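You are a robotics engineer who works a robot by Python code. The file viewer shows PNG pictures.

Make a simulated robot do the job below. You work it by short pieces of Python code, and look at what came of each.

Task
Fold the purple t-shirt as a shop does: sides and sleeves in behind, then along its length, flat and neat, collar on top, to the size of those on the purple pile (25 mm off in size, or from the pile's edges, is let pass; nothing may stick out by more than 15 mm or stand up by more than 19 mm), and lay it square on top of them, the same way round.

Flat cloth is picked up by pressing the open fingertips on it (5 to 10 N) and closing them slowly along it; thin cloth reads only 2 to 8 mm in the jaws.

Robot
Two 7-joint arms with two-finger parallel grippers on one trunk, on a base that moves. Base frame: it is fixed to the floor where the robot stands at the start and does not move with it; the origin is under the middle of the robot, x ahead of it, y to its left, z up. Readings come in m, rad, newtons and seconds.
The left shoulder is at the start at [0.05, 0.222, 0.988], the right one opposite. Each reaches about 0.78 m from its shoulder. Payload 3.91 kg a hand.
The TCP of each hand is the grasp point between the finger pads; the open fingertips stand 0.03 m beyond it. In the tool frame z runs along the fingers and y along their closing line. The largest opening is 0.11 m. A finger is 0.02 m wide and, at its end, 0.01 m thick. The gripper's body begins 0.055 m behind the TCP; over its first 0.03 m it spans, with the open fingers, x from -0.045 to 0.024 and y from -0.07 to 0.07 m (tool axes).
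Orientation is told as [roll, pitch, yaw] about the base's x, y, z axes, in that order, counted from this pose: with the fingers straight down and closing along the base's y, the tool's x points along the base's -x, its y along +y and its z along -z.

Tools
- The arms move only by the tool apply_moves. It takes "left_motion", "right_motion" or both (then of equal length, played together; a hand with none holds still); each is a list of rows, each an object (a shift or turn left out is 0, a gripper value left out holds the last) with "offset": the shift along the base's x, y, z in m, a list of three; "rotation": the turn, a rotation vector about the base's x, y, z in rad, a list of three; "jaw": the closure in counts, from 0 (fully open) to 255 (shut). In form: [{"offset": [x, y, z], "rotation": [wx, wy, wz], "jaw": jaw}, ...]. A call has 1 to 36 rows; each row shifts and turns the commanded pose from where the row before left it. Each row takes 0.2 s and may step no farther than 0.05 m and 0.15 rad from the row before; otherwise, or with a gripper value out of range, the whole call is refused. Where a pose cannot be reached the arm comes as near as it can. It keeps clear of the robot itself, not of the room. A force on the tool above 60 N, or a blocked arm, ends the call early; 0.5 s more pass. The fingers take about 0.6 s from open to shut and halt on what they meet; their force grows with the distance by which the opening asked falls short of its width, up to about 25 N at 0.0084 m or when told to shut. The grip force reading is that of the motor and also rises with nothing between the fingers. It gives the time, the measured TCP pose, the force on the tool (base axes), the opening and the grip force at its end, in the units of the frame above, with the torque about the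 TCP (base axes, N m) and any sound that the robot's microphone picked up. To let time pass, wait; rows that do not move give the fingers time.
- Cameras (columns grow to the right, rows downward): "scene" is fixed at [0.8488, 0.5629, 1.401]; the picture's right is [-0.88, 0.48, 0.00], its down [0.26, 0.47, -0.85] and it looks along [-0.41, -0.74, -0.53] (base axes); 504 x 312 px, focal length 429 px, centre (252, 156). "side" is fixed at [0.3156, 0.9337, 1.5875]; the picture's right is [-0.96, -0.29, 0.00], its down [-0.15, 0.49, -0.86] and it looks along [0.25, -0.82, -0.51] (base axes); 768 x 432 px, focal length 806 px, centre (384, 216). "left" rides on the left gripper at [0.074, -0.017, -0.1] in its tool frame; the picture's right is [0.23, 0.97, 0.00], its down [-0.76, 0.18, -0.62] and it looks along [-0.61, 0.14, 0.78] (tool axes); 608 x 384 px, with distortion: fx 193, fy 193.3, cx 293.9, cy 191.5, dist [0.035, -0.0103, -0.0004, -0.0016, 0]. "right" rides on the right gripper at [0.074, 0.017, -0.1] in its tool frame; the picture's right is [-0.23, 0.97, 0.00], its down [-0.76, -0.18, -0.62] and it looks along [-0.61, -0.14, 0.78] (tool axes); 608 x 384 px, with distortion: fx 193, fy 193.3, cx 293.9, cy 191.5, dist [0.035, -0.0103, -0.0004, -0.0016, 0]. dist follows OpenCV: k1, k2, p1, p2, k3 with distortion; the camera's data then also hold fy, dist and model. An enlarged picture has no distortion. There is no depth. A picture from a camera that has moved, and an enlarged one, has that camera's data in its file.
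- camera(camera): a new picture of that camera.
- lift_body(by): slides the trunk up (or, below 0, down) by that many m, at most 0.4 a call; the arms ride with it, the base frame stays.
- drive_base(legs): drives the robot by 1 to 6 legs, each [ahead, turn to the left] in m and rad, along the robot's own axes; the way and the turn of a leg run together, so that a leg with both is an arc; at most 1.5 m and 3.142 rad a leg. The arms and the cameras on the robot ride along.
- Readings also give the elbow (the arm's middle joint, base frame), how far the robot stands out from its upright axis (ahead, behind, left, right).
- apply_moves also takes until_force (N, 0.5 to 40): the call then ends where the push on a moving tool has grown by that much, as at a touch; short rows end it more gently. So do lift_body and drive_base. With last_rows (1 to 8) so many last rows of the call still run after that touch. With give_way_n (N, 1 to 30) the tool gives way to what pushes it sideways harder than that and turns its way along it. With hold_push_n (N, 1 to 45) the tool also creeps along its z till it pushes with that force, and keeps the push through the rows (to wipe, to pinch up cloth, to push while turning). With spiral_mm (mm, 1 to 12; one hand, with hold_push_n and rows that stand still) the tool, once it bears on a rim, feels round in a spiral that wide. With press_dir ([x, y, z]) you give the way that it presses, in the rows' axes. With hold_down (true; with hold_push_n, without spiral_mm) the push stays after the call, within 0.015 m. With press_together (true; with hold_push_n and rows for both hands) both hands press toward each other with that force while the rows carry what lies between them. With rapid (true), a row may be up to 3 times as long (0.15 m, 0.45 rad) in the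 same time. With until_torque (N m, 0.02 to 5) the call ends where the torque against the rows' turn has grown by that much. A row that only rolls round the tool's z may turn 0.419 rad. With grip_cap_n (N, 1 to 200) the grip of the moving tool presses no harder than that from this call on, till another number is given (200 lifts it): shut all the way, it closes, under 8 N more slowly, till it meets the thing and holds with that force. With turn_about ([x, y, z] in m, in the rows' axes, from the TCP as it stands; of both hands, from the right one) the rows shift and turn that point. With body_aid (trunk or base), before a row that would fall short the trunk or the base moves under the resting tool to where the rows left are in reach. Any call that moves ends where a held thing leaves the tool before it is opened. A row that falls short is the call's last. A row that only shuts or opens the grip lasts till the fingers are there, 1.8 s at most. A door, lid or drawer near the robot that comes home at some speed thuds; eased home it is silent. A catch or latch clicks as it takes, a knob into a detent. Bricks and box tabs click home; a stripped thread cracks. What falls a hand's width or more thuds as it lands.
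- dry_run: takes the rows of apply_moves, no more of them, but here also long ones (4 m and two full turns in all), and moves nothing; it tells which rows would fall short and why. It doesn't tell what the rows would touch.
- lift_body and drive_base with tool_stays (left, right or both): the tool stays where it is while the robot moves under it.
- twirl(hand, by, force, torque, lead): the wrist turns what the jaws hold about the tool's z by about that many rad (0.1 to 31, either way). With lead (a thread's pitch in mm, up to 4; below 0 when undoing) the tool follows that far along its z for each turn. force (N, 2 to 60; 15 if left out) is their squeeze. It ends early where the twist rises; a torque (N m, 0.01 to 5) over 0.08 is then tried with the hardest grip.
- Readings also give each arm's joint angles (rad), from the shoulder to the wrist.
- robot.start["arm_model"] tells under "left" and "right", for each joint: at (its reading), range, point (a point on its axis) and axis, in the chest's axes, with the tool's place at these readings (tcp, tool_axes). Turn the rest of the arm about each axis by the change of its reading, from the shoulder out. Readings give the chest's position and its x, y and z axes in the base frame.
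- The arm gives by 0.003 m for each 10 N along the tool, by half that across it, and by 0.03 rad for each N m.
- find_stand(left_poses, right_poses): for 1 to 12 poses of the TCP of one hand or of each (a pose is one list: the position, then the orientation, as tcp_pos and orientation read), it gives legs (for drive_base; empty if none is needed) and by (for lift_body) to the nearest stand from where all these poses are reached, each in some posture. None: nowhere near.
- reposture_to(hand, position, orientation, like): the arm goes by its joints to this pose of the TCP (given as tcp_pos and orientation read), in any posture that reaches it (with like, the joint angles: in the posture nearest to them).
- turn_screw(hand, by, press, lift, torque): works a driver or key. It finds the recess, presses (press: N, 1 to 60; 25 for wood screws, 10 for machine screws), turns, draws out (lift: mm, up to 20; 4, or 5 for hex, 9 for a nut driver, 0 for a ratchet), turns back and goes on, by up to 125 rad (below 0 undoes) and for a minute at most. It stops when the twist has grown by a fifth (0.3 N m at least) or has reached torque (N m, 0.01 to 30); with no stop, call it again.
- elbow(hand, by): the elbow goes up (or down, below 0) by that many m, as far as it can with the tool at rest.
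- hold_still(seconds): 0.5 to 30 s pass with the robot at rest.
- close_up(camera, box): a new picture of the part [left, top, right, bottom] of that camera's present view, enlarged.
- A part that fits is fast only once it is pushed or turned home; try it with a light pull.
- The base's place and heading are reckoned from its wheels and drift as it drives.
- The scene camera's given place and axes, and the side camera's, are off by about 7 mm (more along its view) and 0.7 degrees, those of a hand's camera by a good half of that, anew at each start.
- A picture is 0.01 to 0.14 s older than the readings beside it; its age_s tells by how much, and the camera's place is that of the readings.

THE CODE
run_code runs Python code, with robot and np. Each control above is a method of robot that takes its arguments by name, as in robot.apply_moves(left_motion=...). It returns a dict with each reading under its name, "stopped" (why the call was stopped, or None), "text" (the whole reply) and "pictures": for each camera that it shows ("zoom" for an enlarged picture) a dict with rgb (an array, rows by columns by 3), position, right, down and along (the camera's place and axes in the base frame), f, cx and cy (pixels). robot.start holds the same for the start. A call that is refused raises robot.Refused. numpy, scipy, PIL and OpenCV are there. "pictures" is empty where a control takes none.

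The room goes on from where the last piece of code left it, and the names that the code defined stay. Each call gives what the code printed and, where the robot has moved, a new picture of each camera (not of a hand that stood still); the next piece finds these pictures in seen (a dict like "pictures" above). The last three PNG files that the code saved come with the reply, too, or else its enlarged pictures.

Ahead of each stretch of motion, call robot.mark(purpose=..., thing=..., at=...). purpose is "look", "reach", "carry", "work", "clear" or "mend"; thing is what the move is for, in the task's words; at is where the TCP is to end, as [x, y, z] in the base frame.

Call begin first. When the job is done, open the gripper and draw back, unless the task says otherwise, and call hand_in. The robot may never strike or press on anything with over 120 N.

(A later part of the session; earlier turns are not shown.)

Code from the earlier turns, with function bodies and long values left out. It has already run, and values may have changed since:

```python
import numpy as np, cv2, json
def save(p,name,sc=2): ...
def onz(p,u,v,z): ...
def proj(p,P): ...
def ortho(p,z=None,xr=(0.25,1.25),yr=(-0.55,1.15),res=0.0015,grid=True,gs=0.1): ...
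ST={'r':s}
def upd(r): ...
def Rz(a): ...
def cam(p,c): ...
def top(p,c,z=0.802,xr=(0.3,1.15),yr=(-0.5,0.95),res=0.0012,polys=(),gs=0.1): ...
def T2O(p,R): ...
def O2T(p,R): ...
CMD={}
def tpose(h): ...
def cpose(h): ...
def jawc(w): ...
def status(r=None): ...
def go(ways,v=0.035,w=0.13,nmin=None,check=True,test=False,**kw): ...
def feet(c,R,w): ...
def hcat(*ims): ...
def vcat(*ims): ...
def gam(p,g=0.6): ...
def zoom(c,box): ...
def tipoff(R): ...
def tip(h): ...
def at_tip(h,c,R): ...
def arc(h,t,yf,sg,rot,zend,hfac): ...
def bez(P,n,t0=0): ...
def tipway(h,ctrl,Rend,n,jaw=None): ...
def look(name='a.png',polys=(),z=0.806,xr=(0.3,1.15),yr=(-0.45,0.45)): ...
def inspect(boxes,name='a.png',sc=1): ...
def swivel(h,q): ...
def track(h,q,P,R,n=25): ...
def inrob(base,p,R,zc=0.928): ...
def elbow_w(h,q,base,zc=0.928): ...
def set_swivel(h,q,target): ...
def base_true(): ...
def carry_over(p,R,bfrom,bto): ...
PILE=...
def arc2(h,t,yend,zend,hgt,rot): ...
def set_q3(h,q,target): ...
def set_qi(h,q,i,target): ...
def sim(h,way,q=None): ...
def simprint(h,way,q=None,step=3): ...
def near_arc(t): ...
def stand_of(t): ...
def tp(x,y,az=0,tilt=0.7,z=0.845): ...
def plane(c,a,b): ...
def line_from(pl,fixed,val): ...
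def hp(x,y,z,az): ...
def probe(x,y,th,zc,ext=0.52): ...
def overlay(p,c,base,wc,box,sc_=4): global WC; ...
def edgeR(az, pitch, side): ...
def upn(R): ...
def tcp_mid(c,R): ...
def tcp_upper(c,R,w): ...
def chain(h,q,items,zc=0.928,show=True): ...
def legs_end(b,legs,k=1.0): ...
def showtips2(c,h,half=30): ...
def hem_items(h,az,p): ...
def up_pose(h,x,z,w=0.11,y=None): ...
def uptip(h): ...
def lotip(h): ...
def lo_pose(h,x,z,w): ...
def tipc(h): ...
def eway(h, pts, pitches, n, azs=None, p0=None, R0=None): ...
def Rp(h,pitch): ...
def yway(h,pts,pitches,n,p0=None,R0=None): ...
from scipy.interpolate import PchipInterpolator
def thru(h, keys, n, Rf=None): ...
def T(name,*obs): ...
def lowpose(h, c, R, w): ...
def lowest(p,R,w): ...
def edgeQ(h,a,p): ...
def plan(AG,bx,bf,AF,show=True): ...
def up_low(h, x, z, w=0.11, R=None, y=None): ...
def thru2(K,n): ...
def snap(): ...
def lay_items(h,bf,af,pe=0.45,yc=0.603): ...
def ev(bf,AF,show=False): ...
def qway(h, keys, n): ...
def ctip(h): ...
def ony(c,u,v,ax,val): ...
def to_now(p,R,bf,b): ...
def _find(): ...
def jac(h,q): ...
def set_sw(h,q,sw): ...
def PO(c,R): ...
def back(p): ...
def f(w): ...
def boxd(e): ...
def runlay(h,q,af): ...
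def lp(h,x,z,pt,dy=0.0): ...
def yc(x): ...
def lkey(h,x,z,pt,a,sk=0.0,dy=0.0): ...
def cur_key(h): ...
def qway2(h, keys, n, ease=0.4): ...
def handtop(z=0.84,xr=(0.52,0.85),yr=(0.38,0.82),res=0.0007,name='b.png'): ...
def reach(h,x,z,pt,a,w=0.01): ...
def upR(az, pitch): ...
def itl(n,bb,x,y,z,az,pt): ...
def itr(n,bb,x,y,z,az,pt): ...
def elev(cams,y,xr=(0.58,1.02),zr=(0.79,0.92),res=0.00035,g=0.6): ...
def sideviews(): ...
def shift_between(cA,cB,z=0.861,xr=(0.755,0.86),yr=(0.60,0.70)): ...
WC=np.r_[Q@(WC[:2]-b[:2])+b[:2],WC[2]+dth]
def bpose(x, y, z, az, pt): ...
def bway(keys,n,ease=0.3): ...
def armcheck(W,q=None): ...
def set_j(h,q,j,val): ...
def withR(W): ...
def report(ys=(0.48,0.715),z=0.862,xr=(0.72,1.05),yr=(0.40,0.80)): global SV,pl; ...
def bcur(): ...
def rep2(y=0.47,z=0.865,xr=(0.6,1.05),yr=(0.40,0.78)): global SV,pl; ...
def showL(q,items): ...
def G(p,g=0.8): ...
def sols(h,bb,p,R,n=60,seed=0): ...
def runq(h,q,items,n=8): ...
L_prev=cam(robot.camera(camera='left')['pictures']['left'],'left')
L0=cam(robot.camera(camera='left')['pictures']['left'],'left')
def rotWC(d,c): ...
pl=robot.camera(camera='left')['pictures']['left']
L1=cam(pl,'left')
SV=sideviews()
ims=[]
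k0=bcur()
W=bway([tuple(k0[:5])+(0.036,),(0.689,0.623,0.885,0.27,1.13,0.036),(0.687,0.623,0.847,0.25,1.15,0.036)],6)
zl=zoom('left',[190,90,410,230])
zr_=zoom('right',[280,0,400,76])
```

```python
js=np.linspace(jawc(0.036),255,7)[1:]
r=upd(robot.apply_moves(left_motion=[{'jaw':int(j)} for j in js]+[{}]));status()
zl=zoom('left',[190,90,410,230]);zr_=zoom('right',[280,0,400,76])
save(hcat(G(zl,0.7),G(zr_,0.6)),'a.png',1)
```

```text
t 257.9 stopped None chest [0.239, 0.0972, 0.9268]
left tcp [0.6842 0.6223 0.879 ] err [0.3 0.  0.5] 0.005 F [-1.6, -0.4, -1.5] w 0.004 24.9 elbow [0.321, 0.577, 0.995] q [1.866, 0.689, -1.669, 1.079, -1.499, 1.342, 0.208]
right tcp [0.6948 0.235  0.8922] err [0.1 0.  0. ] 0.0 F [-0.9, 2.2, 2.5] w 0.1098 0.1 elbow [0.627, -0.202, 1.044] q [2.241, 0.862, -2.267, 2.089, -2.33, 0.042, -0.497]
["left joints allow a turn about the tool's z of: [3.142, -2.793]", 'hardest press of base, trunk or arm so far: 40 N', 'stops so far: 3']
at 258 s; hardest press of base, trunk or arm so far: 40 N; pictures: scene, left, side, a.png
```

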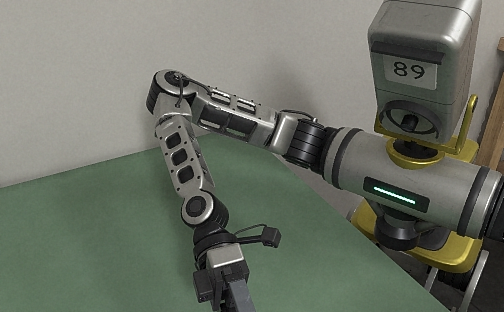

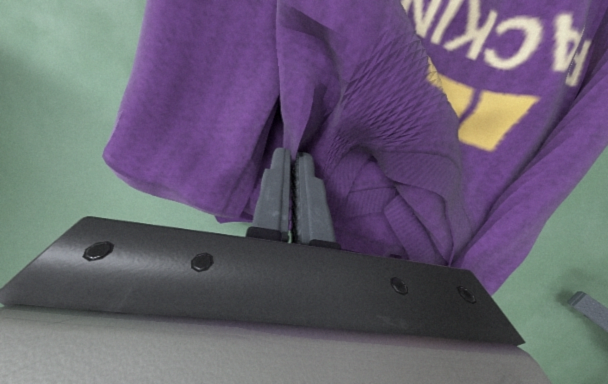

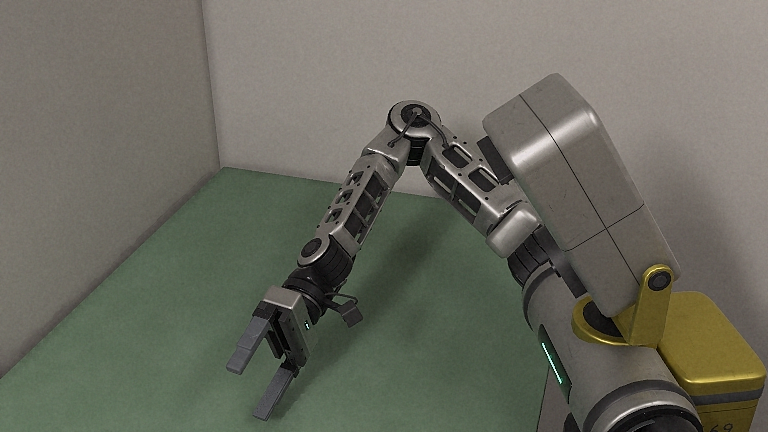

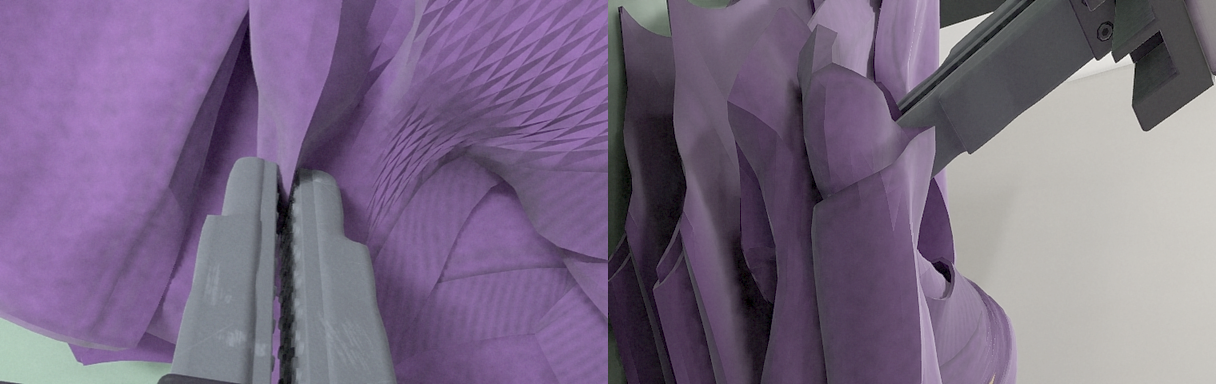

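```python
k0=bcur()
W=bway([tuple(k0[:5])+(0,),(0.683,0.627,0.89,0.25,1.1,0),(0.678,0.672,0.908,0.2,1.05,0)],8)
armcheck(W)
robot.mark(purpose='mend',thing='purple t-shirt, left shoulder',at=[float(x) for x in W[-1][0]])
r=go({'left':W})
SV=sideviews();pl=robot.camera(camera='left')['pictures']['left']
save(vcat(elev(SV,0.47,zr=(0.81,0.93)),hcat(top(gam(pl,0.7),'left',0.87,(0.6,1.0),(0.40,0.78),0.0007,(PILE,),0.05),G(pl,0.7))),'a.png',1)
```

```text
over shirt 0.125 elbow over table 0.134 box 0.166 err 0.0000 margin 0.63
t 259.9 stopped None chest [0.239, 0.0972, 0.9268]
left tcp [0.6715 0.6705 0.9387] err [-0.4 -0.3 -0.3] 0.006 F [-2.0, -2.2, -1.7] w 0.004 25.2 elbow [0.311, 0.578, 1.009] q [1.927, 0.712, -1.6, 0.915, -1.471, 1.374, -0.01]
right tcp [0.6948 0.235  0.8922] err [0.1 0.  0. ] 0.0 F [-0.7, 2.2, 2.4] w 0.1098 0.0 elbow [0.627, -0.202, 1.044] q [2.241, 0.862, -2.267, 2.089, -2.33, 0.042, -0.497]
["left joints allow a turn about the tool's z of: [2.967, -2.967]", 'hardest press of base, trunk or arm so far: 40 N', 'stops so far: 3']
at 260 s; hardest press of base, trunk or arm so far: 40 N; pictures: scene, left, side, a.png
```

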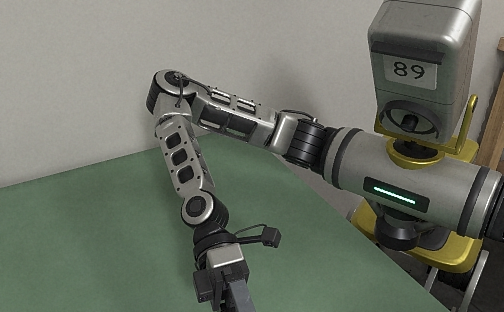

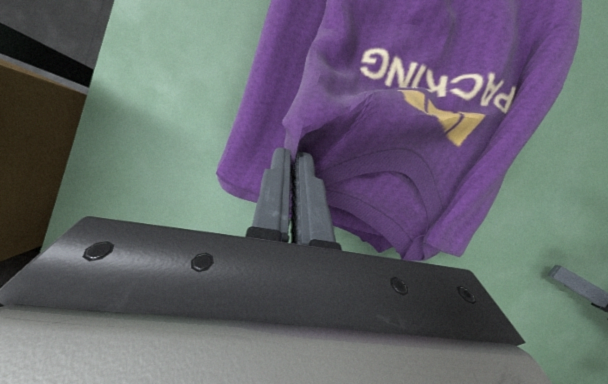

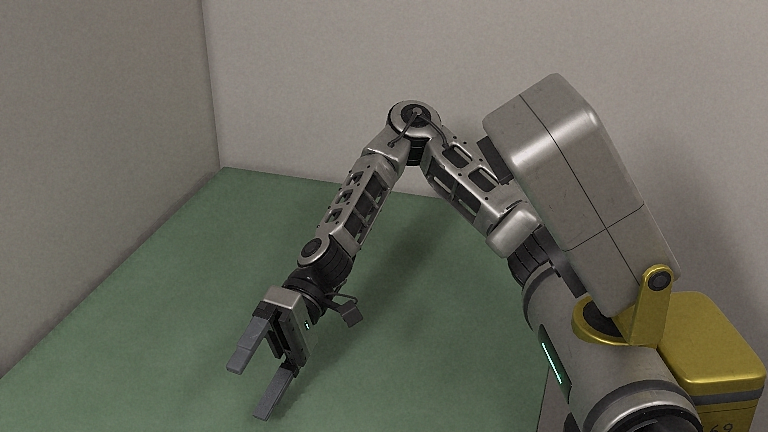

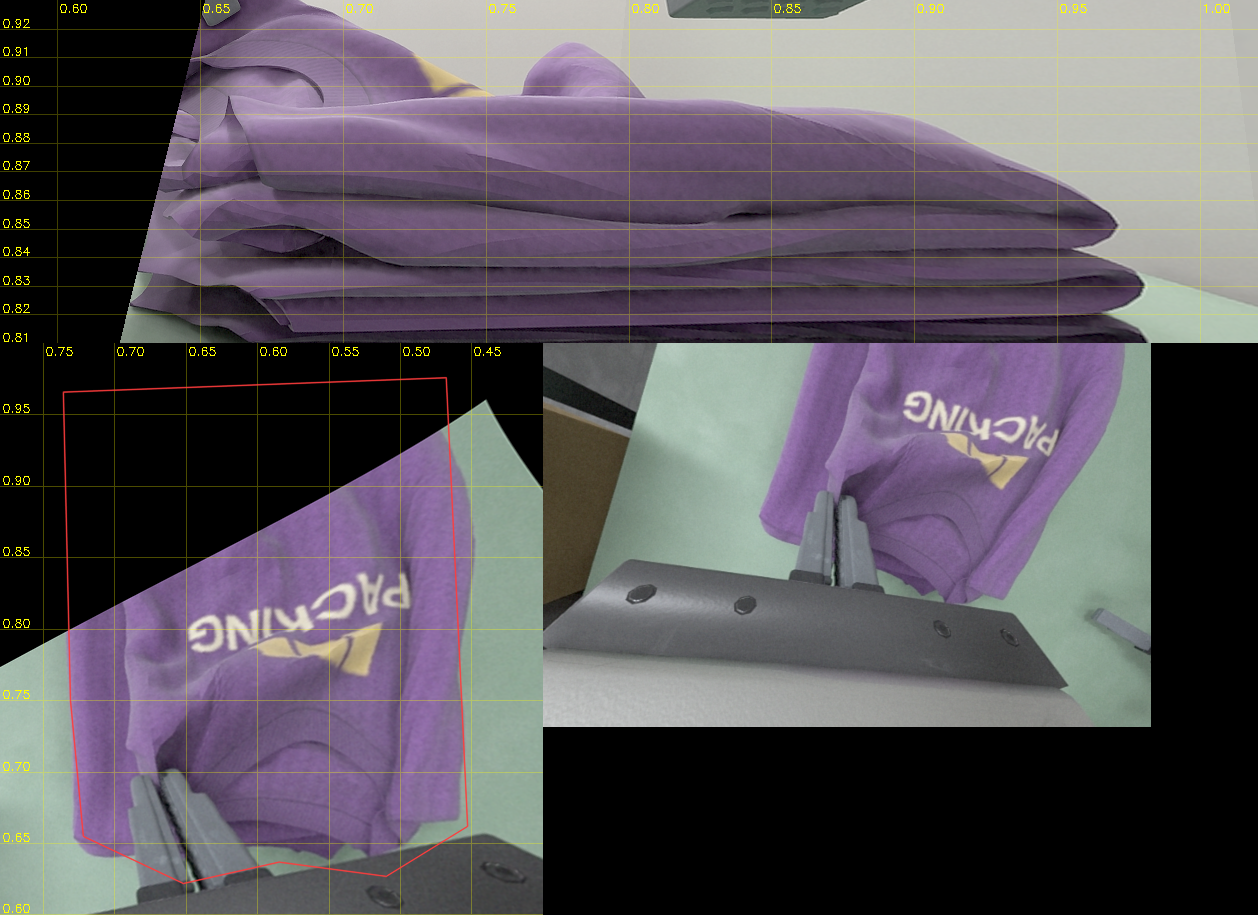

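```python
zl=zoom('left',[370,170,510,270]);zr_=zoom('right',[290,0,390,64])
ZL=cam(zl,'left');ZR=cam(zr_,'right')
save(hcat(G(zl,0.6),G(zr_,0.6)),'a.png',2)
```

```text
at 260 s; hardest press of base, trunk or arm so far: 40 N; pictures: none, as the robot has not moved
```

View a.png

```text
The path a.png is not an absolute path, it should start with `/`. Maybe you meant /a.png?
```

```python
import os; print(os.getcwd())
save(hcat(G(zl,0.6),G(zr_,0.6)),'c.png',1)
```

```text
/workdir/runs/start0
at 260 s; hardest press of base, trunk or arm so far: 40 N; pictures: c.png
```

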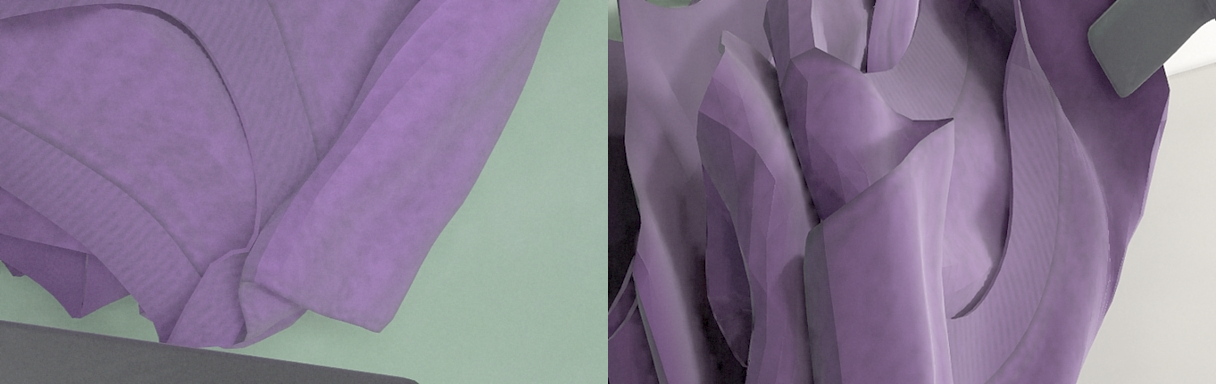

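```python
T('peak',(ZL,243,283),(ZR,345,119))
T('outer',(ZL,381,331),(ZR,203,228))
T('outer2',(ZL,381,331),(ZR,260,185))
T('inner low',(ZL,246,341),(ZR,207,48))
T('collar tip',(ZL,168,343),(ZR,165,0))
T('collar front mid',(ZL,150,12),(ZR,346,316))
for uv in ((243,283),(300,200),(400,20),(381,331),(480,170),(555,10)): print(uv,onz(ZL,*uv,0.885).round(3),onz(ZL,*uv,0.87).round(3))
```

```text
peak (array([0.66750679, 0.52591718, 0.88860162]), [array([ 2.6, -3.6]), array([-0.5, -6.1])])
outer (array([0.66771355, 0.45802238, 0.86952256]), [array([ 2.8, -3.1]), array([-1.4, -7. ])])
outer2 (array([0.66711612, 0.47086942, 0.87918354]), [array([-0.9,  1. ]), array([0.3, 2.1])])
inner low (array([0.64746369, 0.494111  , 0.86649424]), [array([-2.6,  4.5]), array([0.5, 9.6])])
collar tip (array([0.63775765, 0.50692757, 0.85616124]), [array([-0.2,  0.4]), array([-0.1,  0.9])])
collar front mid (array([0.71908206, 0.57394645, 0.87839173]), [array([ 2., -2.]), array([-0.9, -2.4])])
(243, 283) [0.666 0.522 0.885] [0.665 0.507 0.87 ]
(300, 200) [0.691 0.519 0.885] [0.692 0.503 0.87 ]
(400, 20) [0.741 0.517 0.885] [0.746 0.501 0.87 ]
(381, 331) [0.668 0.478 0.885] [0.667 0.459 0.87 ]
(480, 170) [0.716 0.475 0.885] [0.719 0.455 0.87 ]
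(555, 10) [0.76  0.478 0.885] [0.767 0.459 0.87 ]
at 260 s; hardest press of base, trunk or arm so far: 40 N; pictures: none, as the robot has not moved
```

```python
b,zc=base_true();bb=b.copy();qr=np.array(ST['r']['right_joint angles'])
for sw in (None,12):
  q1=qr if sw is None else set_sw('right',qr,sw)
  for pt in (0.85,0.95,1.05):
    print('sw',sw,'pt',pt,elbow_w('right',q1,bb,zc).round(3))
    chain('right',q1,[itr('mid',bb,0.69,0.35,0.92,1.1,0.45),itr('pre',bb,0.69,0.48,0.915,1.4,pt-0.05),itr('pinch',bb,0.69,0.515,0.866,1.4,pt),itr('lift',bb,0.69,0.49,0.92,1.42,0.8),itr('out',bb,0.68,0.41,0.875,1.55,0.35),itr('in',bb,0.67,0.485,0.868,1.5,0.35),itr('rel',bb,0.67,0.47,0.862,1.5,0.7)],zc)
```

```text
sw None pt 0.85 [ 0.619 -0.212  1.044]
  mid       [ 2.19  0.5  -1.96  1.98 -2.24  0.64 -0.19] e0.000 marg 0.54 elbow [ 0.63 -0.11  1.08] sw 27
  pre       [ 2.   -0.   -1.77  1.05 -1.15  0.86 -1.5 ] e0.000 marg 0.40 elbow [0.61 0.05 1.05] sw 22
  pinch     [ 1.9  -0.17 -1.79  0.82 -1.15  0.88 -1.58] e0.000 marg 0.23 elbow [0.6  0.09 1.02] sw 21
  lift      [ 1.99 -0.05 -1.74  0.96 -1.13  0.89 -1.56] e0.000 marg 0.35 elbow [0.61 0.06 1.04] sw 20
  out       [ 1.91  0.45 -1.94  1.69 -1.55  0.12 -1.29] e0.000 marg 0.63 elbow [ 0.66 -0.08  1.01] sw 21
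  in        [ 1.78  0.22 -1.8   1.47 -1.95  0.24 -0.93] e0.000 marg 0.62 elbow [ 0.66 -0.01  0.98] sw 15
  rel       [ 1.9   0.13 -1.78  1.32 -1.31  0.63 -1.45] e0.000 marg 0.53 elbow [0.64 0.01 1.02] sw 18
sw None pt 0.95 [ 0.619 -0.212  1.044]
  mid       [ 2.19  0.5  -1.96  1.98 -2.24  0.64 -0.19] e0.000 marg 0.54 elbow [ 0.63 -0.11  1.08] sw 27
  pre       [ 2.01 -0.09 -1.76  0.89 -1.09  1.01 -1.57] e0.000 marg 0.31 elbow [0.6  0.07 1.05] sw 22
  pinch     [ 1.89 -0.28 -1.78  0.6  -1.09  1.04 -1.68] e0.000 marg 0.12 elbow [0.58 0.12 1.01] sw 21
  lift      [ 1.99 -0.05 -1.75  0.96 -1.12  0.89 -1.56] e0.000 marg 0.35 elbow [0.61 0.06 1.04] sw 21
  out       [ 1.92  0.44 -1.95  1.69 -1.54  0.11 -1.29] e0.000 marg 0.61 elbow [ 0.66 -0.08  1.02] sw 21
  in        [ 1.78  0.22 -1.8   1.47 -1.95  0.24 -0.93] e0.000 marg 0.62 elbow [ 0.66 -0.01  0.98] sw 15
  rel       [ 1.9   0.13 -1.79  1.32 -1.31  0.63 -1.45] e0.000 marg 0.53 elbow [0.64 0.01 1.02] sw 19
sw None pt 1.05 [ 0.619 -0.212  1.044]
  mid       [ 2.19  0.5  -1.96  1.98 -2.24  0.64 -0.19] e0.000 marg 0.54 elbow [ 0.63 -0.11  1.08] sw 27
  pre       [ 2.   -0.2  -1.75  0.69 -1.05  1.17 -1.66] e0.000 marg 0.20 elbow [0.58 0.09 1.04] sw 22
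  pinch     [ 1.84 -0.37 -1.57  0.42 -1.3   1.23 -1.73] e0.008 marg 0.03 elbow [0.56 0.14 1.  ] sw 8
  lift      [ 1.89 -0.04 -1.54  0.96 -1.35  0.99 -1.52] e0.000 marg 0.36 elbow [0.62 0.06 1.02] sw 7
  out       [ 1.65  0.49 -1.6   1.69 -1.71  0.36 -1.35] e0.000 marg 0.82 elbow [ 0.67 -0.09  0.95] sw 2
  in        [ 1.62  0.24 -1.58  1.47 -1.94  0.39 -1.12] e0.000 marg 0.64 elbow [ 0.66 -0.01  0.94] sw 1
  rel       [ 1.76  0.15 -1.59  1.32 -1.51  0.77 -1.41] e0.000 marg 0.55 elbow [0.65 0.01 0.98] sw 6
sw 12 pt 0.85 [ 0.63  -0.225  0.994]
  mid       [ 1.93  0.55 -1.66  1.98 -2.22  0.83 -0.41] e0.000 marg 0.54 elbow [ 0.66 -0.11  1.02] sw 11
  pre       [ 1.89  0.01 -1.56  1.05 -1.38  0.97 -1.45] e0.000 marg 0.41 elbow [0.62 0.05 1.02] sw 8
  pinch     [ 1.81 -0.16 -1.59  0.82 -1.38  0.96 -1.54] e0.000 marg 0.24 elbow [0.6  0.09 0.99] sw 8
  lift      [ 1.88 -0.04 -1.54  0.96 -1.35  0.99 -1.52] e0.000 marg 0.36 elbow [0.62 0.06 1.02] sw 7
  out       [ 1.65  0.49 -1.6   1.69 -1.71  0.36 -1.35] e0.000 marg 0.82 elbow [ 0.67 -0.09  0.95] sw 2
  in        [ 1.62  0.24 -1.58  1.47 -1.94  0.39 -1.12] e0.000 marg 0.64 elbow [ 0.66 -0.01  0.94] sw 1
  rel       [ 1.76  0.15 -1.58  1.32 -1.51  0.77 -1.41] e0.000 marg 0.55 elbow [0.65 0.01 0.98] sw 5
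sw 12 pt 0.95 [ 0.63  -0.225  0.994]
  mid       [ 1.93  0.55 -1.66  1.98 -2.22  0.83 -0.41] e0.000 marg 0.54 elbow [ 0.66 -0.11  1.02] sw 11
  pre       [ 1.91 -0.08 -1.55  0.89 -1.32  1.1  -1.53] e0.000 marg 0.32 elbow [0.61 0.07 1.02] sw 8
  pinch     [ 1.82 -0.28 -1.58  0.6  -1.32  1.11 -1.65] e0.000 marg 0.13 elbow [0.58 0.12 1.  ] sw 8
  lift      [ 1.89 -0.04 -1.55  0.96 -1.35  0.99 -1.52] e0.000 marg 0.36 elbow [0.62 0.06 1.02] sw 7
  out       [ 1.65  0.49 -1.6   1.69 -1.71  0.36 -1.35] e0.000 marg 0.82 elbow [ 0.67 -0.09  0.95] sw 2
  in        [ 1.62  0.24 -1.58  1.47 -1.94  0.39 -1.12] e0.000 marg 0.64 elbow [ 0.66 -0.01  0.94] sw 1
  rel       [ 1.76  0.15 -1.59  1.32 -1.51  0.76 -1.41] e0.000 marg 0.55 elbow [0.65 0.01 0.98] sw 6
sw 12 pt 1.05 [ 0.63  -0.225  0.994]
  mid       [ 1.93  0.55 -1.66  1.98 -2.22  0.83 -0.41] e0.000 marg 0.54 elbow [ 0.66 -0.11  1.02] sw 11
  pre       [ 1.93 -0.19 -1.55  0.69 -1.28  1.24 -1.63] e0.000 marg 0.21 elbow [0.59 0.1  1.03] sw 9
  pinch     [ 1.84 -0.37 -1.57  0.42 -1.3   1.23 -1.73] e0.008 marg 0.03 elbow [0.56 0.14 1.  ] sw 8
  lift      [ 1.89 -0.04 -1.54  0.96 -1.35  0.99 -1.52] e0.000 marg 0.36 elbow [0.62 0.06 1.02] sw 7
  out       [ 1.65  0.49 -1.6   1.69 -1.71  0.36 -1.35] e0.000 marg 0.82 elbow [ 0.67 -0.09  0.95] sw 2
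  in        [ 1.62  0.24 -1.58  1.47 -1.94  0.39 -1.12] e0.000 marg 0.64 elbow [ 0.66 -0.01  0.94] sw 1
  rel       [ 1.76  0.15 -1.59  1.32 -1.51  0.77 -1.41] e0.000 marg 0.55 elbow [0.65 0.01 0.98] sw 6
at 260 s; hardest press of base, trunk or arm so far: 40 N; pictures: none, as the robot has not moved
```

```python
def rpose(x,y,z,az,pt):
    R=edgeR(az,pt,1);return (tcp_mid(np.array([x,y,z]),R),R)
def rcur():
    p,R=O2T(*CMD['right']);t=p+0.03*R[:,2];return (*t,np.arctan2(R[1,2],R[0,2]),np.arcsin(-R[2,2]),ST['r']['right_gripper_width'])
def rway(keys,n,ease=0.3):
    K=np.array(keys,float);s=np.r_[0,np.cumsum(np.linalg.norm(np.diff(K[:,:3],axis=0),axis=1)+0.1*np.abs(np.diff(K[:,3:5],axis=0)).sum(1)+0.5*np.abs(np.diff(K[:,5])))];f=PchipInterpolator(s/s[-1],K);out=[]
    for t in np.linspace(0,1,n+1)[1:]:
        k=f((1-ease)*t+ease*(3*t*t-2*t**3));out.append((*rpose(*k[:5]),jawc(k[5])))
    return out
print(np.round(rcur(),3))
W=rway([rcur(),(0.69,0.35,0.92,1.17,0.47,0.07),(0.69,0.45,0.93,1.33,0.74,0.04),(0.69,0.503,0.912,1.4,0.86,0.034)],13)
simprint('right',[x[:2] for x in W],step=1)
go({'right':W},test=True)
```

```text
[0.699 0.263 0.882 1.421 0.349 0.11 ]
   [ 2.18  0.85 -2.14  2.11 -2.34  0.2  -0.45] e0.0002 elbow [ 0.626 -0.205  1.037] sw 21 rob [ 0.23 -0.43  0.11]
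   [ 2.15  0.8  -2.05  2.11 -2.35  0.34 -0.38] e0.0001 elbow [ 0.632 -0.189  1.039] sw 20 rob [ 0.24 -0.42  0.11]
   [ 2.16  0.72 -2.01  2.09 -2.33  0.44 -0.31] e0.0001 elbow [ 0.634 -0.167  1.05 ] sw 22 rob [ 0.25 -0.4   0.12]
   [ 2.18  0.62 -1.99  2.04 -2.27  0.51 -0.28] e0.0001 elbow [ 0.633 -0.143  1.065] sw 24 rob [ 0.26 -0.38  0.14]
   [ 2.22  0.53 -2.    1.97 -2.17  0.52 -0.3 ] e0.0001 elbow [ 0.629 -0.118  1.08 ] sw 28 rob [ 0.27 -0.36  0.15]
   [ 2.25  0.44 -2.02  1.88 -2.01  0.49 -0.39] e0.0000 elbow [ 0.621 -0.094  1.095] sw 32 rob [ 0.27 -0.33  0.17]
   [ 2.28  0.34 -2.05  1.75 -1.74  0.45 -0.61] e0.0000 elbow [ 0.613 -0.07   1.106] sw 36 rob [ 0.27 -0.31  0.18]
   [ 2.23  0.28 -1.99  1.61 -1.47  0.52 -0.91] e0.0000 elbow [ 0.615 -0.047  1.099] sw 34 rob [ 0.29 -0.29  0.17]
   [ 2.16  0.21 -1.9   1.45 -1.31  0.63 -1.14] e0.0000 elbow [ 0.62  -0.022  1.085] sw 29 rob [ 0.3  -0.27  0.16]
   [ 2.1   0.13 -1.84  1.29 -1.22  0.74 -1.29] e0.0000 elbow [0.618 0.005 1.073] sw 26 rob [ 0.31 -0.24  0.15]
   [ 2.06  0.04 -1.8   1.13 -1.16  0.83 -1.41] e0.0000 elbow [0.612 0.033 1.062] sw 24 rob [ 0.32 -0.21  0.14]
   [ 2.01 -0.06 -1.77  0.96 -1.12  0.9  -1.51] e0.0000 elbow [0.604 0.06  1.05 ] sw 23 rob [ 0.32 -0.18  0.12]
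   [ 1.98 -0.16 -1.75  0.79 -1.09  0.97 -1.61] e0.0000 elbow [0.591 0.086 1.038] sw 21 rob [ 0.32 -0.16  0.11]
13 rows: every row is in reach
at 260 s; hardest press of base, trunk or arm so far: 40 N; pictures: scene, side
```

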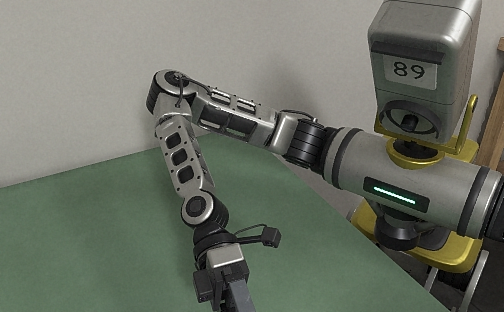

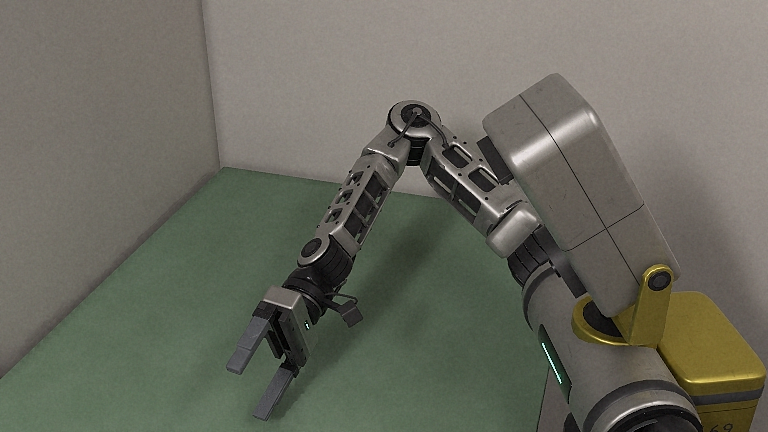

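```python
robot.mark(purpose='mend',thing='purple t-shirt, right shoulder',at=[float(x) for x in W[-1][0]])
r=go({'right':W})
zl=zoom('left',[370,150,530,270]);zr_=zoom('right',[220,70,400,200])
ZL=cam(zl,'left');ZR=cam(zr_,'right')
save(hcat(G(zl,0.6),G(zr_,0.6)),'d.png',1);print(uptip('right'),lotip('right'))
```

```text
t 263.4 stopped None chest [0.239, 0.0973, 0.9266]
left tcp [0.6716 0.6707 0.9386] err [-0.3 -0.1 -0.4] 0.004 F [-0.7, -1.2, -1.5] w 0.004 24.8 elbow [0.311, 0.578, 1.009] q [1.927, 0.71, -1.599, 0.909, -1.468, 1.375, -0.023]
right tcp [0.6865 0.4839 0.9345] err [-0.1  0.2 -0.2] 0.003 F [0.0, 1.4, 1.7] w 0.0335 0.1 elbow [0.594, 0.096, 1.037] q [1.97, -0.157, -1.742, 0.791, -1.105, 0.979, -1.604]
["right joints allow a turn about the tool's z of: [4.887, -1.396]", 'hardest press of base, trunk or arm so far: 40 N', 'stops so far: 3']
[0.692035   0.5156808  0.92266738] [0.68764102 0.4906585  0.900831  ]
at 263 s; hardest press of base, trunk or arm so far: 40 N; pictures: scene, right, side, d.png
```

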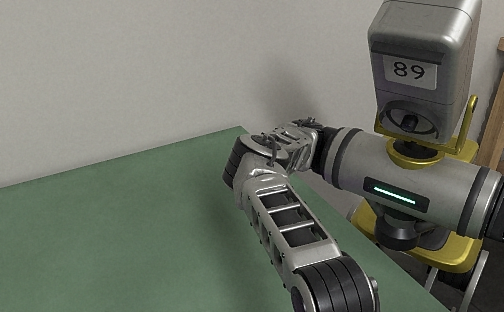

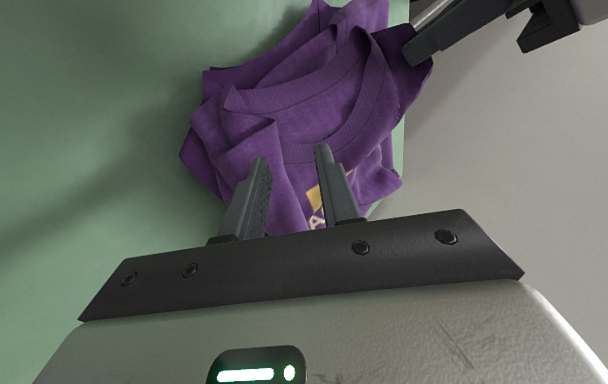

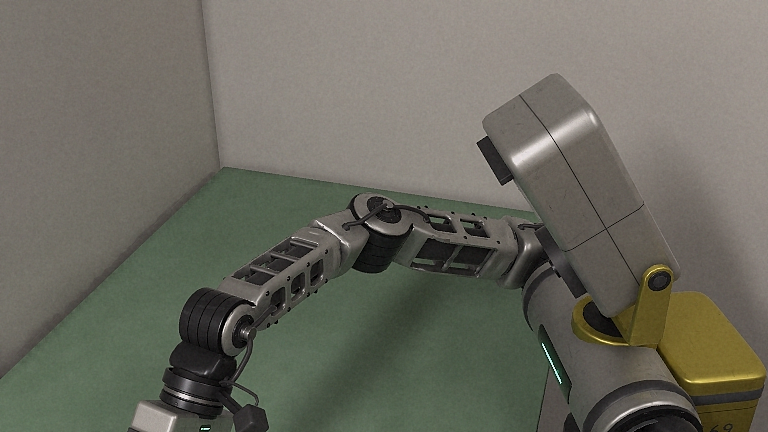

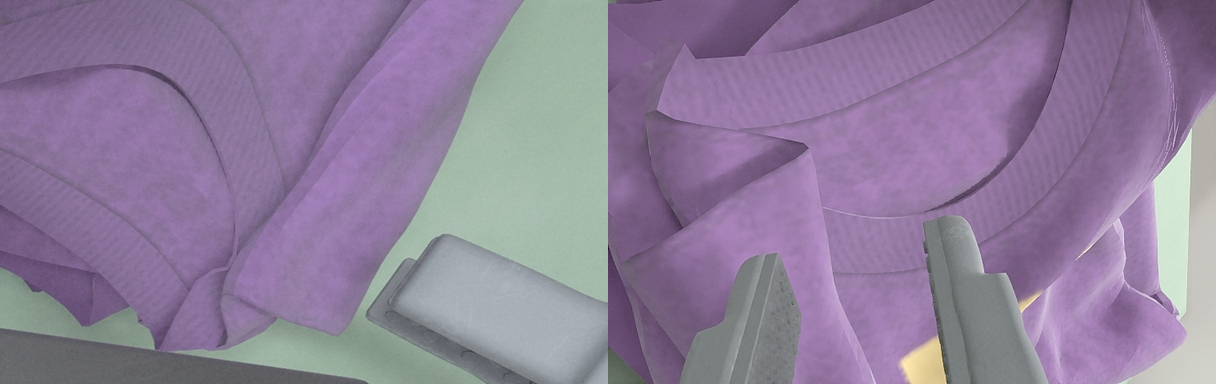

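```python
T('peak',(ZL,221,293),(ZR,198,147))
T('outer',(ZL,340,336),(ZR,14,262))
T('inner low',(ZL,226,346),(ZR,39,112))
T('collar tip',(ZL,158,348),(ZR,76,44))
def ray_x(c,u,v,zs):
    return [onz(c,u,v,z).round(3).tolist() for z in zs]
for uv in ((215,210),(226,272),(245,330),(266,383)): print('R',uv,ray_x(ZR,*uv,(0.875,0.882,0.889)))
for uv in ((240,245),(283,192),(320,130),(360,72)): print('L',uv,ray_x(ZL,*uv,(0.865,0.875,0.882,0.889)))
```

```text
peak (array([0.66762021, 0.52068759, 0.8825201 ]), [array([ 4. , -3.1]), array([-1.6, -5.7])])
outer (array([0.66701019, 0.46502049, 0.87501463]), [array([ 0.7, -0.5]), array([-0.5, -0.9])])
inner low (array([0.64670038, 0.49323115, 0.86502341]), [array([-3.1,  2.6]), array([2.1, 6. ])])
collar tip (array([0.63807901, 0.5125418 , 0.86084712]), [array([ 0.2, -0.3]), array([-0.2, -0.4])])
R (215, 210) [[0.691, 0.521, 0.875], [0.687, 0.517, 0.882], [0.683, 0.514, 0.889]]
R (226, 272) [[0.711, 0.515, 0.875], [0.706, 0.512, 0.882], [0.701, 0.508, 0.889]]
R (245, 330) [[0.734, 0.511, 0.875], [0.728, 0.508, 0.882], [0.722, 0.505, 0.889]]
R (266, 383) [[0.761, 0.509, 0.875], [0.753, 0.506, 0.882], [0.746, 0.503, 0.889]]
L (240, 245) [[0.682, 0.506, 0.865], [0.682, 0.516, 0.875], [0.682, 0.523, 0.882], [0.682, 0.53, 0.889]]
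L (283, 192) [[0.704, 0.5, 0.865], [0.703, 0.51, 0.875], [0.702, 0.517, 0.882], [0.701, 0.525, 0.889]]
L (320, 130) [[0.727, 0.498, 0.865], [0.725, 0.508, 0.875], [0.723, 0.516, 0.882], [0.722, 0.523, 0.889]]
L (360, 72) [[0.75, 0.494, 0.865], [0.746, 0.505, 0.875], [0.743, 0.512, 0.882], [0.741, 0.52, 0.889]]
at 263 s; hardest press of base, trunk or arm so far: 40 N; pictures: none, as the robot has not moved
```

```python
W=rway([rcur(),(0.686,0.514,0.893,1.4,0.88,0.034),(0.684,0.515,0.869,1.4,0.9,0.034)],4)
simprint('right',[x[:2] for x in W],step=1)
robot.mark(purpose='mend',thing='purple t-shirt, right shoulder',at=[float(x) for x in W[-1][0]])
r=go({'right':W})
zl=zoom('left',[380,180,500,270]);zr_=zoom('right',[230,100,370,200])
ZL=cam(zl,'left');ZR=cam(zr_,'right')
save(hcat(G(zl,0.6),G(zr_,0.6)),'a.png',1);print(uptip('right'),lotip('right'))
```

```text
[ 1.95 -0.19 -1.75  0.75 -1.11  0.98 -1.61] e0.0000 elbow [0.588 0.094 1.031] sw 21 rob [ 0.32 -0.15  0.1 ]
   [ 1.94 -0.21 -1.76  0.73 -1.11  0.98 -1.62] e0.0000 elbow [0.585 0.1   1.026] sw 21 rob [ 0.32 -0.14  0.1 ]
   [ 1.92 -0.21 -1.77  0.74 -1.12  0.97 -1.61] e0.0000 elbow [0.586 0.101 1.021] sw 21 rob [ 0.32 -0.14  0.09]
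   [ 1.91 -0.22 -1.78  0.75 -1.13  0.96 -1.6 ] e0.0000 elbow [0.587 0.102 1.017] sw 21 rob [ 0.32 -0.14  0.09]
t 264.6 stopped None chest [0.2389, 0.0971, 0.9267]
left tcp [0.6715 0.6706 0.9389] err [-0.4 -0.2 -0.1] 0.004 F [-0.6, -0.8, -1.3] w 0.004 24.9 elbow [0.311, 0.578, 1.009] q [1.927, 0.71, -1.599, 0.909, -1.468, 1.375, -0.023]
right tcp [0.6811 0.4968 0.8937] err [0.2 0.2 1.2] 0.003 F [0.2, 0.8, 6.0] w 0.0331 0.1 elbow [0.59, 0.112, 1.017] q [1.906, -0.215, -1.773, 0.749, -1.133, 0.956, -1.599]
["right joints allow a turn about the tool's z of: [4.887, -1.396]", 'hardest press of base, trunk or arm so far: 40 N', 'stops so far: 3']
[0.68648778 0.52798373 0.88058918] [0.68205857 0.50250376 0.85993093]
at 265 s; hardest press of base, trunk or arm so far: 40 N; pictures: scene, right, side, a.png
```

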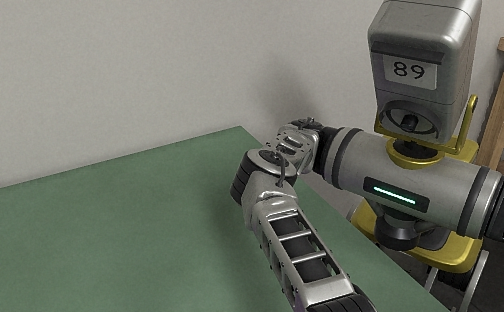

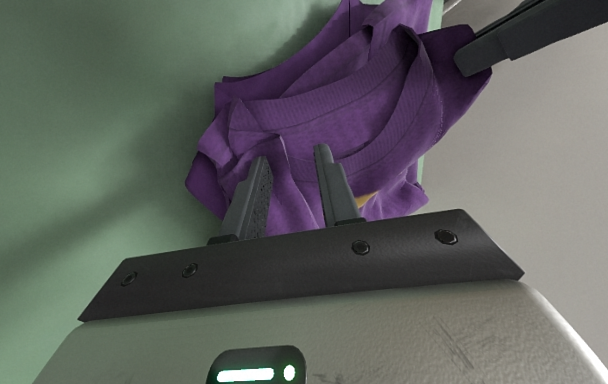

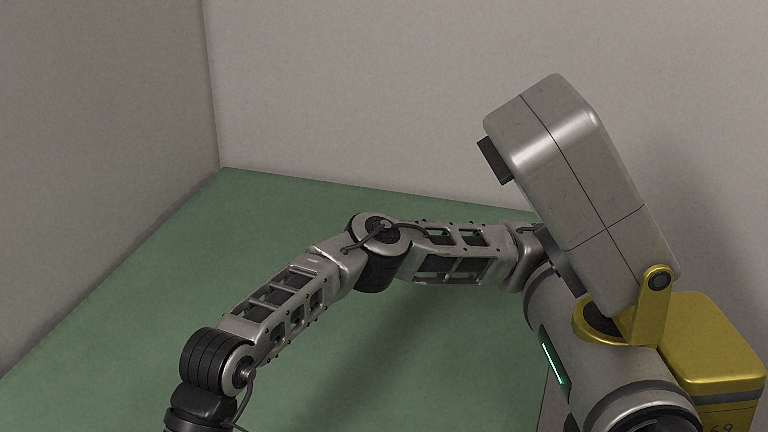

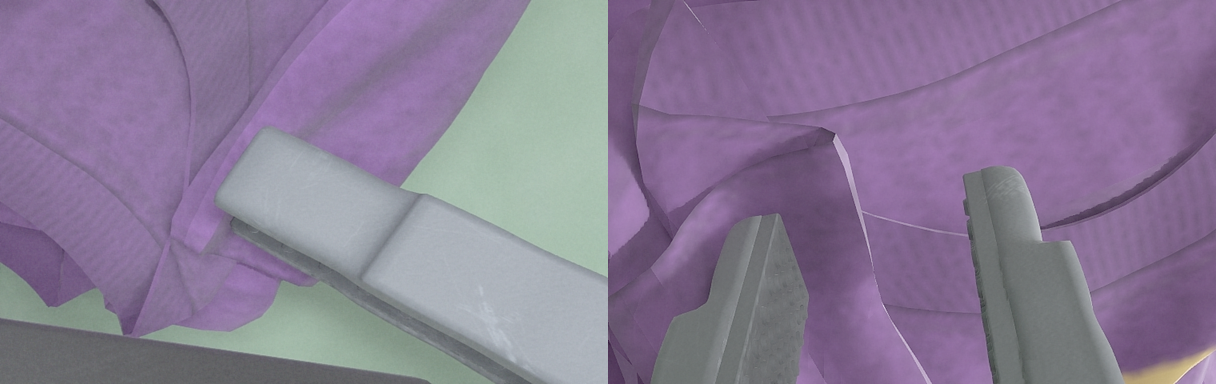

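```python
T('peak',(ZL,171,238),(ZR,224,131))
T('upper tip corner',(ZL,215,200),(ZR,357,172))
pt_,Rt=tpose('right')
for uv in ((185,195),(215,150),(255,100)): print('L',uv,ray_x(ZL,*uv,(0.86,0.865,0.87,0.875)))
for uv in ((250,200),(267,280),(310,365)): print('R',uv,ray_x(ZR,*uv,(0.86,0.865,0.87,0.875)))
print(ZL['position'],ZR['position'])
for nm,p in (('up',uptip('right')),('lo',lotip('right'))):
    print(nm,[proj(c,p+s*0.01*Rt[:,0]).round(0).tolist() for c in (ZL,ZR) for s in (1,-1)])
```

```text
peak (array([0.6643817 , 0.52016252, 0.86172703]), [array([ 1.4, -0.9]), array([-0.5, -2.3])])
upper tip corner (array([0.67760244, 0.53157437, 0.88059205]), [array([-1.3,  0.7]), array([0.3, 1.7])])
L (185, 195) [[0.676, 0.521, 0.86], [0.676, 0.525, 0.865], [0.676, 0.53, 0.87], [0.676, 0.534, 0.875]]
L (215, 150) [[0.689, 0.519, 0.86], [0.689, 0.523, 0.865], [0.689, 0.528, 0.87], [0.689, 0.532, 0.875]]
L (255, 100) [[0.705, 0.515, 0.86], [0.704, 0.519, 0.865], [0.703, 0.524, 0.87], [0.703, 0.528, 0.875]]
R (250, 200) [[0.681, 0.52, 0.86], [0.678, 0.517, 0.865], [0.674, 0.515, 0.87], [0.671, 0.513, 0.875]]
R (267, 280) [[0.699, 0.515, 0.86], [0.695, 0.513, 0.865], [0.691, 0.511, 0.87], [0.687, 0.509, 0.875]]
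R (310, 365) [[0.727, 0.515, 0.86], [0.722, 0.513, 0.865], [0.717, 0.511, 0.87], [0.711, 0.509, 0.875]]
[0.68291439 0.6878033  1.04880564] [0.60451022 0.46447644 0.97828772]
up [[218.0, 207.0], [269.0, 135.0], [349.0, 175.0], [366.0, 268.0]]
lo [[231.0, 227.0], [276.0, 164.0], [172.0, 212.0], [203.0, 299.0]]
at 265 s; hardest press of base, trunk or arm so far: 40 N; pictures: none, as the robot has not moved
```

```python
k=rcur();l=bcur()
WR=rway([k,(0.683,0.508,0.874,1.41,0.9,0.034),(0.682,0.485,0.873,1.45,0.88,0.034),(0.682,0.464,0.868,1.48,0.86,0.034)],10)
WL=bway([tuple(l[:5])+(0,),(0.675,0.69,0.903,0.2,1.05,0)],10)
armcheck(WL)
robot.mark(purpose='mend',thing='purple t-shirt, right shoulder',at=[float(x) for x in WR[-1][0]])
r=go({'right':WR,'left':WL})
zl=zoom('left',[370,150,530,270]);zr_=zoom('right',[220,70,400,200])
ZL=cam(zl,'left');ZR=cam(zr_,'right')
save(hcat(G(zl,0.6),G(zr_,0.6)),'b.png',1);print(uptip('right'),lotip('right'))
```

```text
over shirt 0.167 elbow over table 0.141 box 0.168 err 0.0000 margin 0.63
t 267.2 stopped None chest [0.2391, 0.0973, 0.9263]
left tcp [0.6688 0.6895 0.9339] err [-0.1  0.7 -0.1] 0.004 F [0.0, -1.5, -1.0] w 0.004 25.2 elbow [0.314, 0.577, 1.006] q [1.911, 0.702, -1.592, 0.831, -1.461, 1.374, -0.096]
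right tcp [0.6805 0.4445 0.891 ] err [ 0.3 -0.   0.3] 0.003 F [-0.2, 1.6, 2.5] w 0.0335 0.1 elbow [0.628, 0.046, 1.034] q [1.957, 0.04, -1.808, 1.138, -1.126, 0.836, -1.576]
["left joints allow a turn about the tool's z of: [2.793, -3.142]", "right joints allow a turn about the tool's z of: [5.236, -1.396]", 'hardest press of base, trunk or arm so far: 40 N', 'stops so far: 3']
[0.68342001 0.47660129 0.87910287] [0.68112989 0.4512558  0.85731729]
at 267 s; hardest press of base, trunk or arm so far: 40 N; pictures: scene, right, left, side, b.png
```

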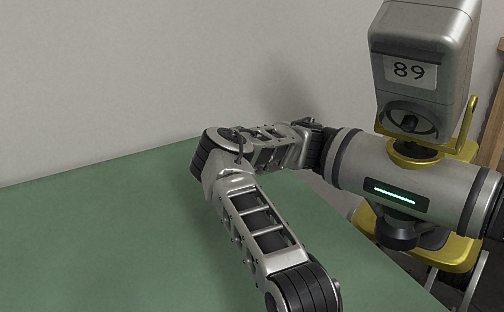

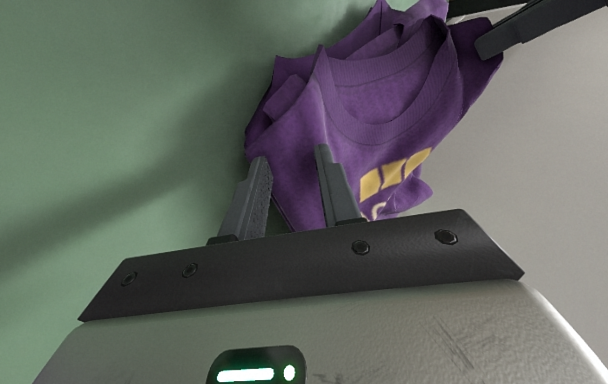

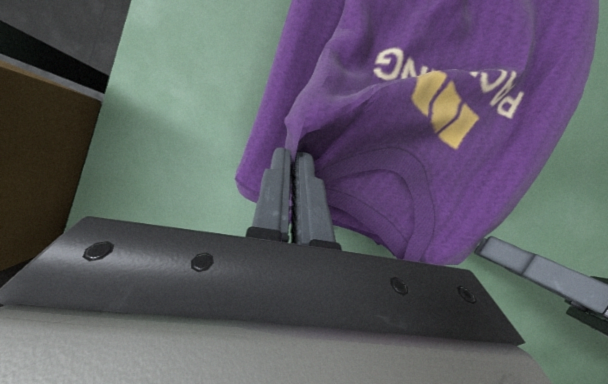

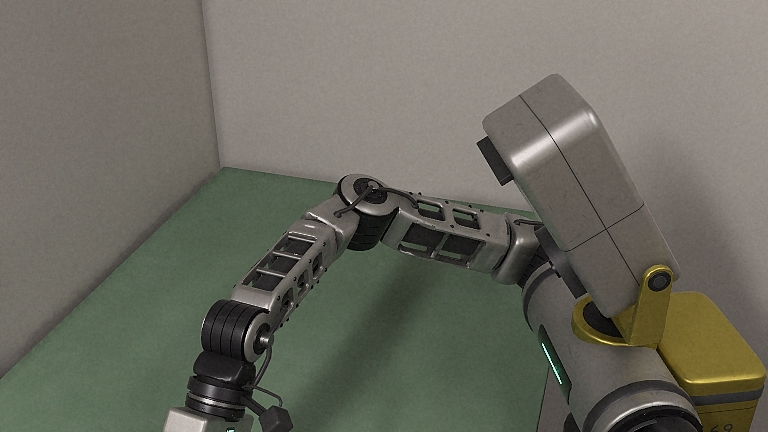

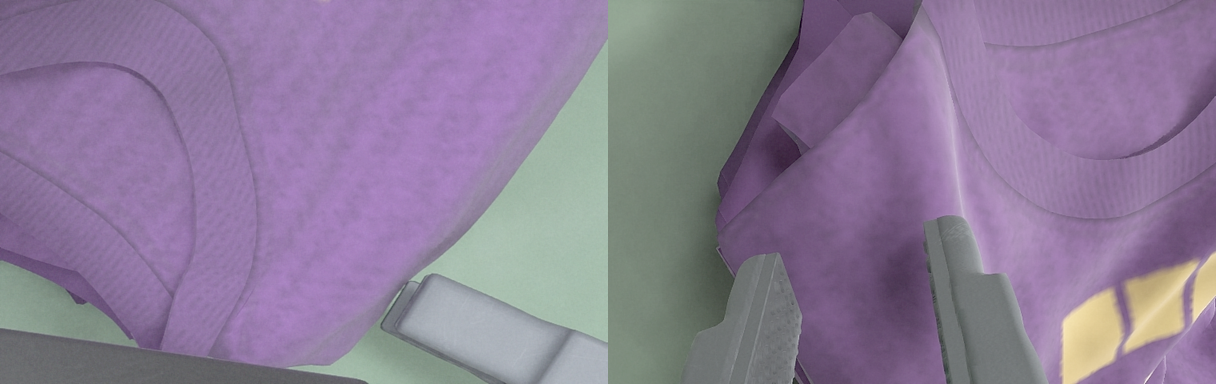

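```python
pl=robot.camera(camera='left')['pictures']['left'];pr=robot.camera(camera='right')['pictures']['right']
save(vcat(hcat(top(gam(pl,0.7),'left',0.87,(0.6,1.0),(0.40,0.78),0.0007,(PILE,),0.05),top(gam(pr,0.6),'right',0.87,(0.6,1.0),(0.40,0.78),0.0007,(PILE,),0.05)),hcat(G(zoom('left',[270,0,608,213]),0.7),G(zoom('right',[200,0,540,240]),0.55))),'c.png',1)
```

```text
at 267 s; hardest press of base, trunk or arm so far: 40 N; pictures: c.png
```

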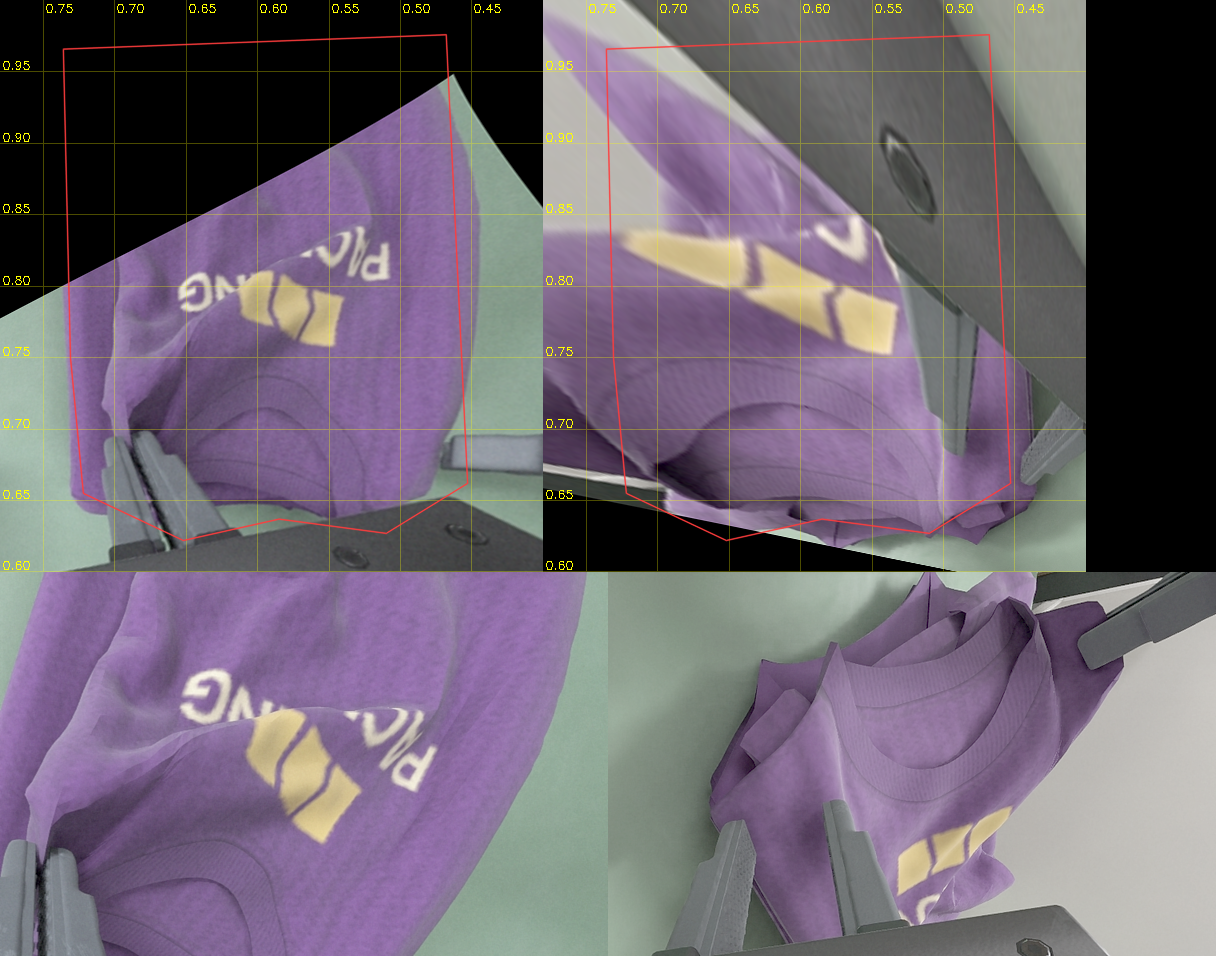

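```python
za=zoom('right',[230,0,510,177]);zb=zoom('left',[260,110,520,274]);zc_=zoom('right',[340,130,470,230])
ZR=cam(za,'right');ZL=cam(zb,'left');ZC=cam(zc_,'right')
save(vcat(hcat(G(zb,0.6),G(za,0.55)),hcat(G(zc_,0.55),G(zoom('left',[200,0,400,150]),0.7))),'d.png',1);print(ZL['position'],ZR['position'])
```

```text
[0.68015619 0.70675421 1.04400547] [0.60647147 0.40306087 0.97414503]
at 267 s; hardest press of base, trunk or arm so far: 40 N; pictures: d.png
```

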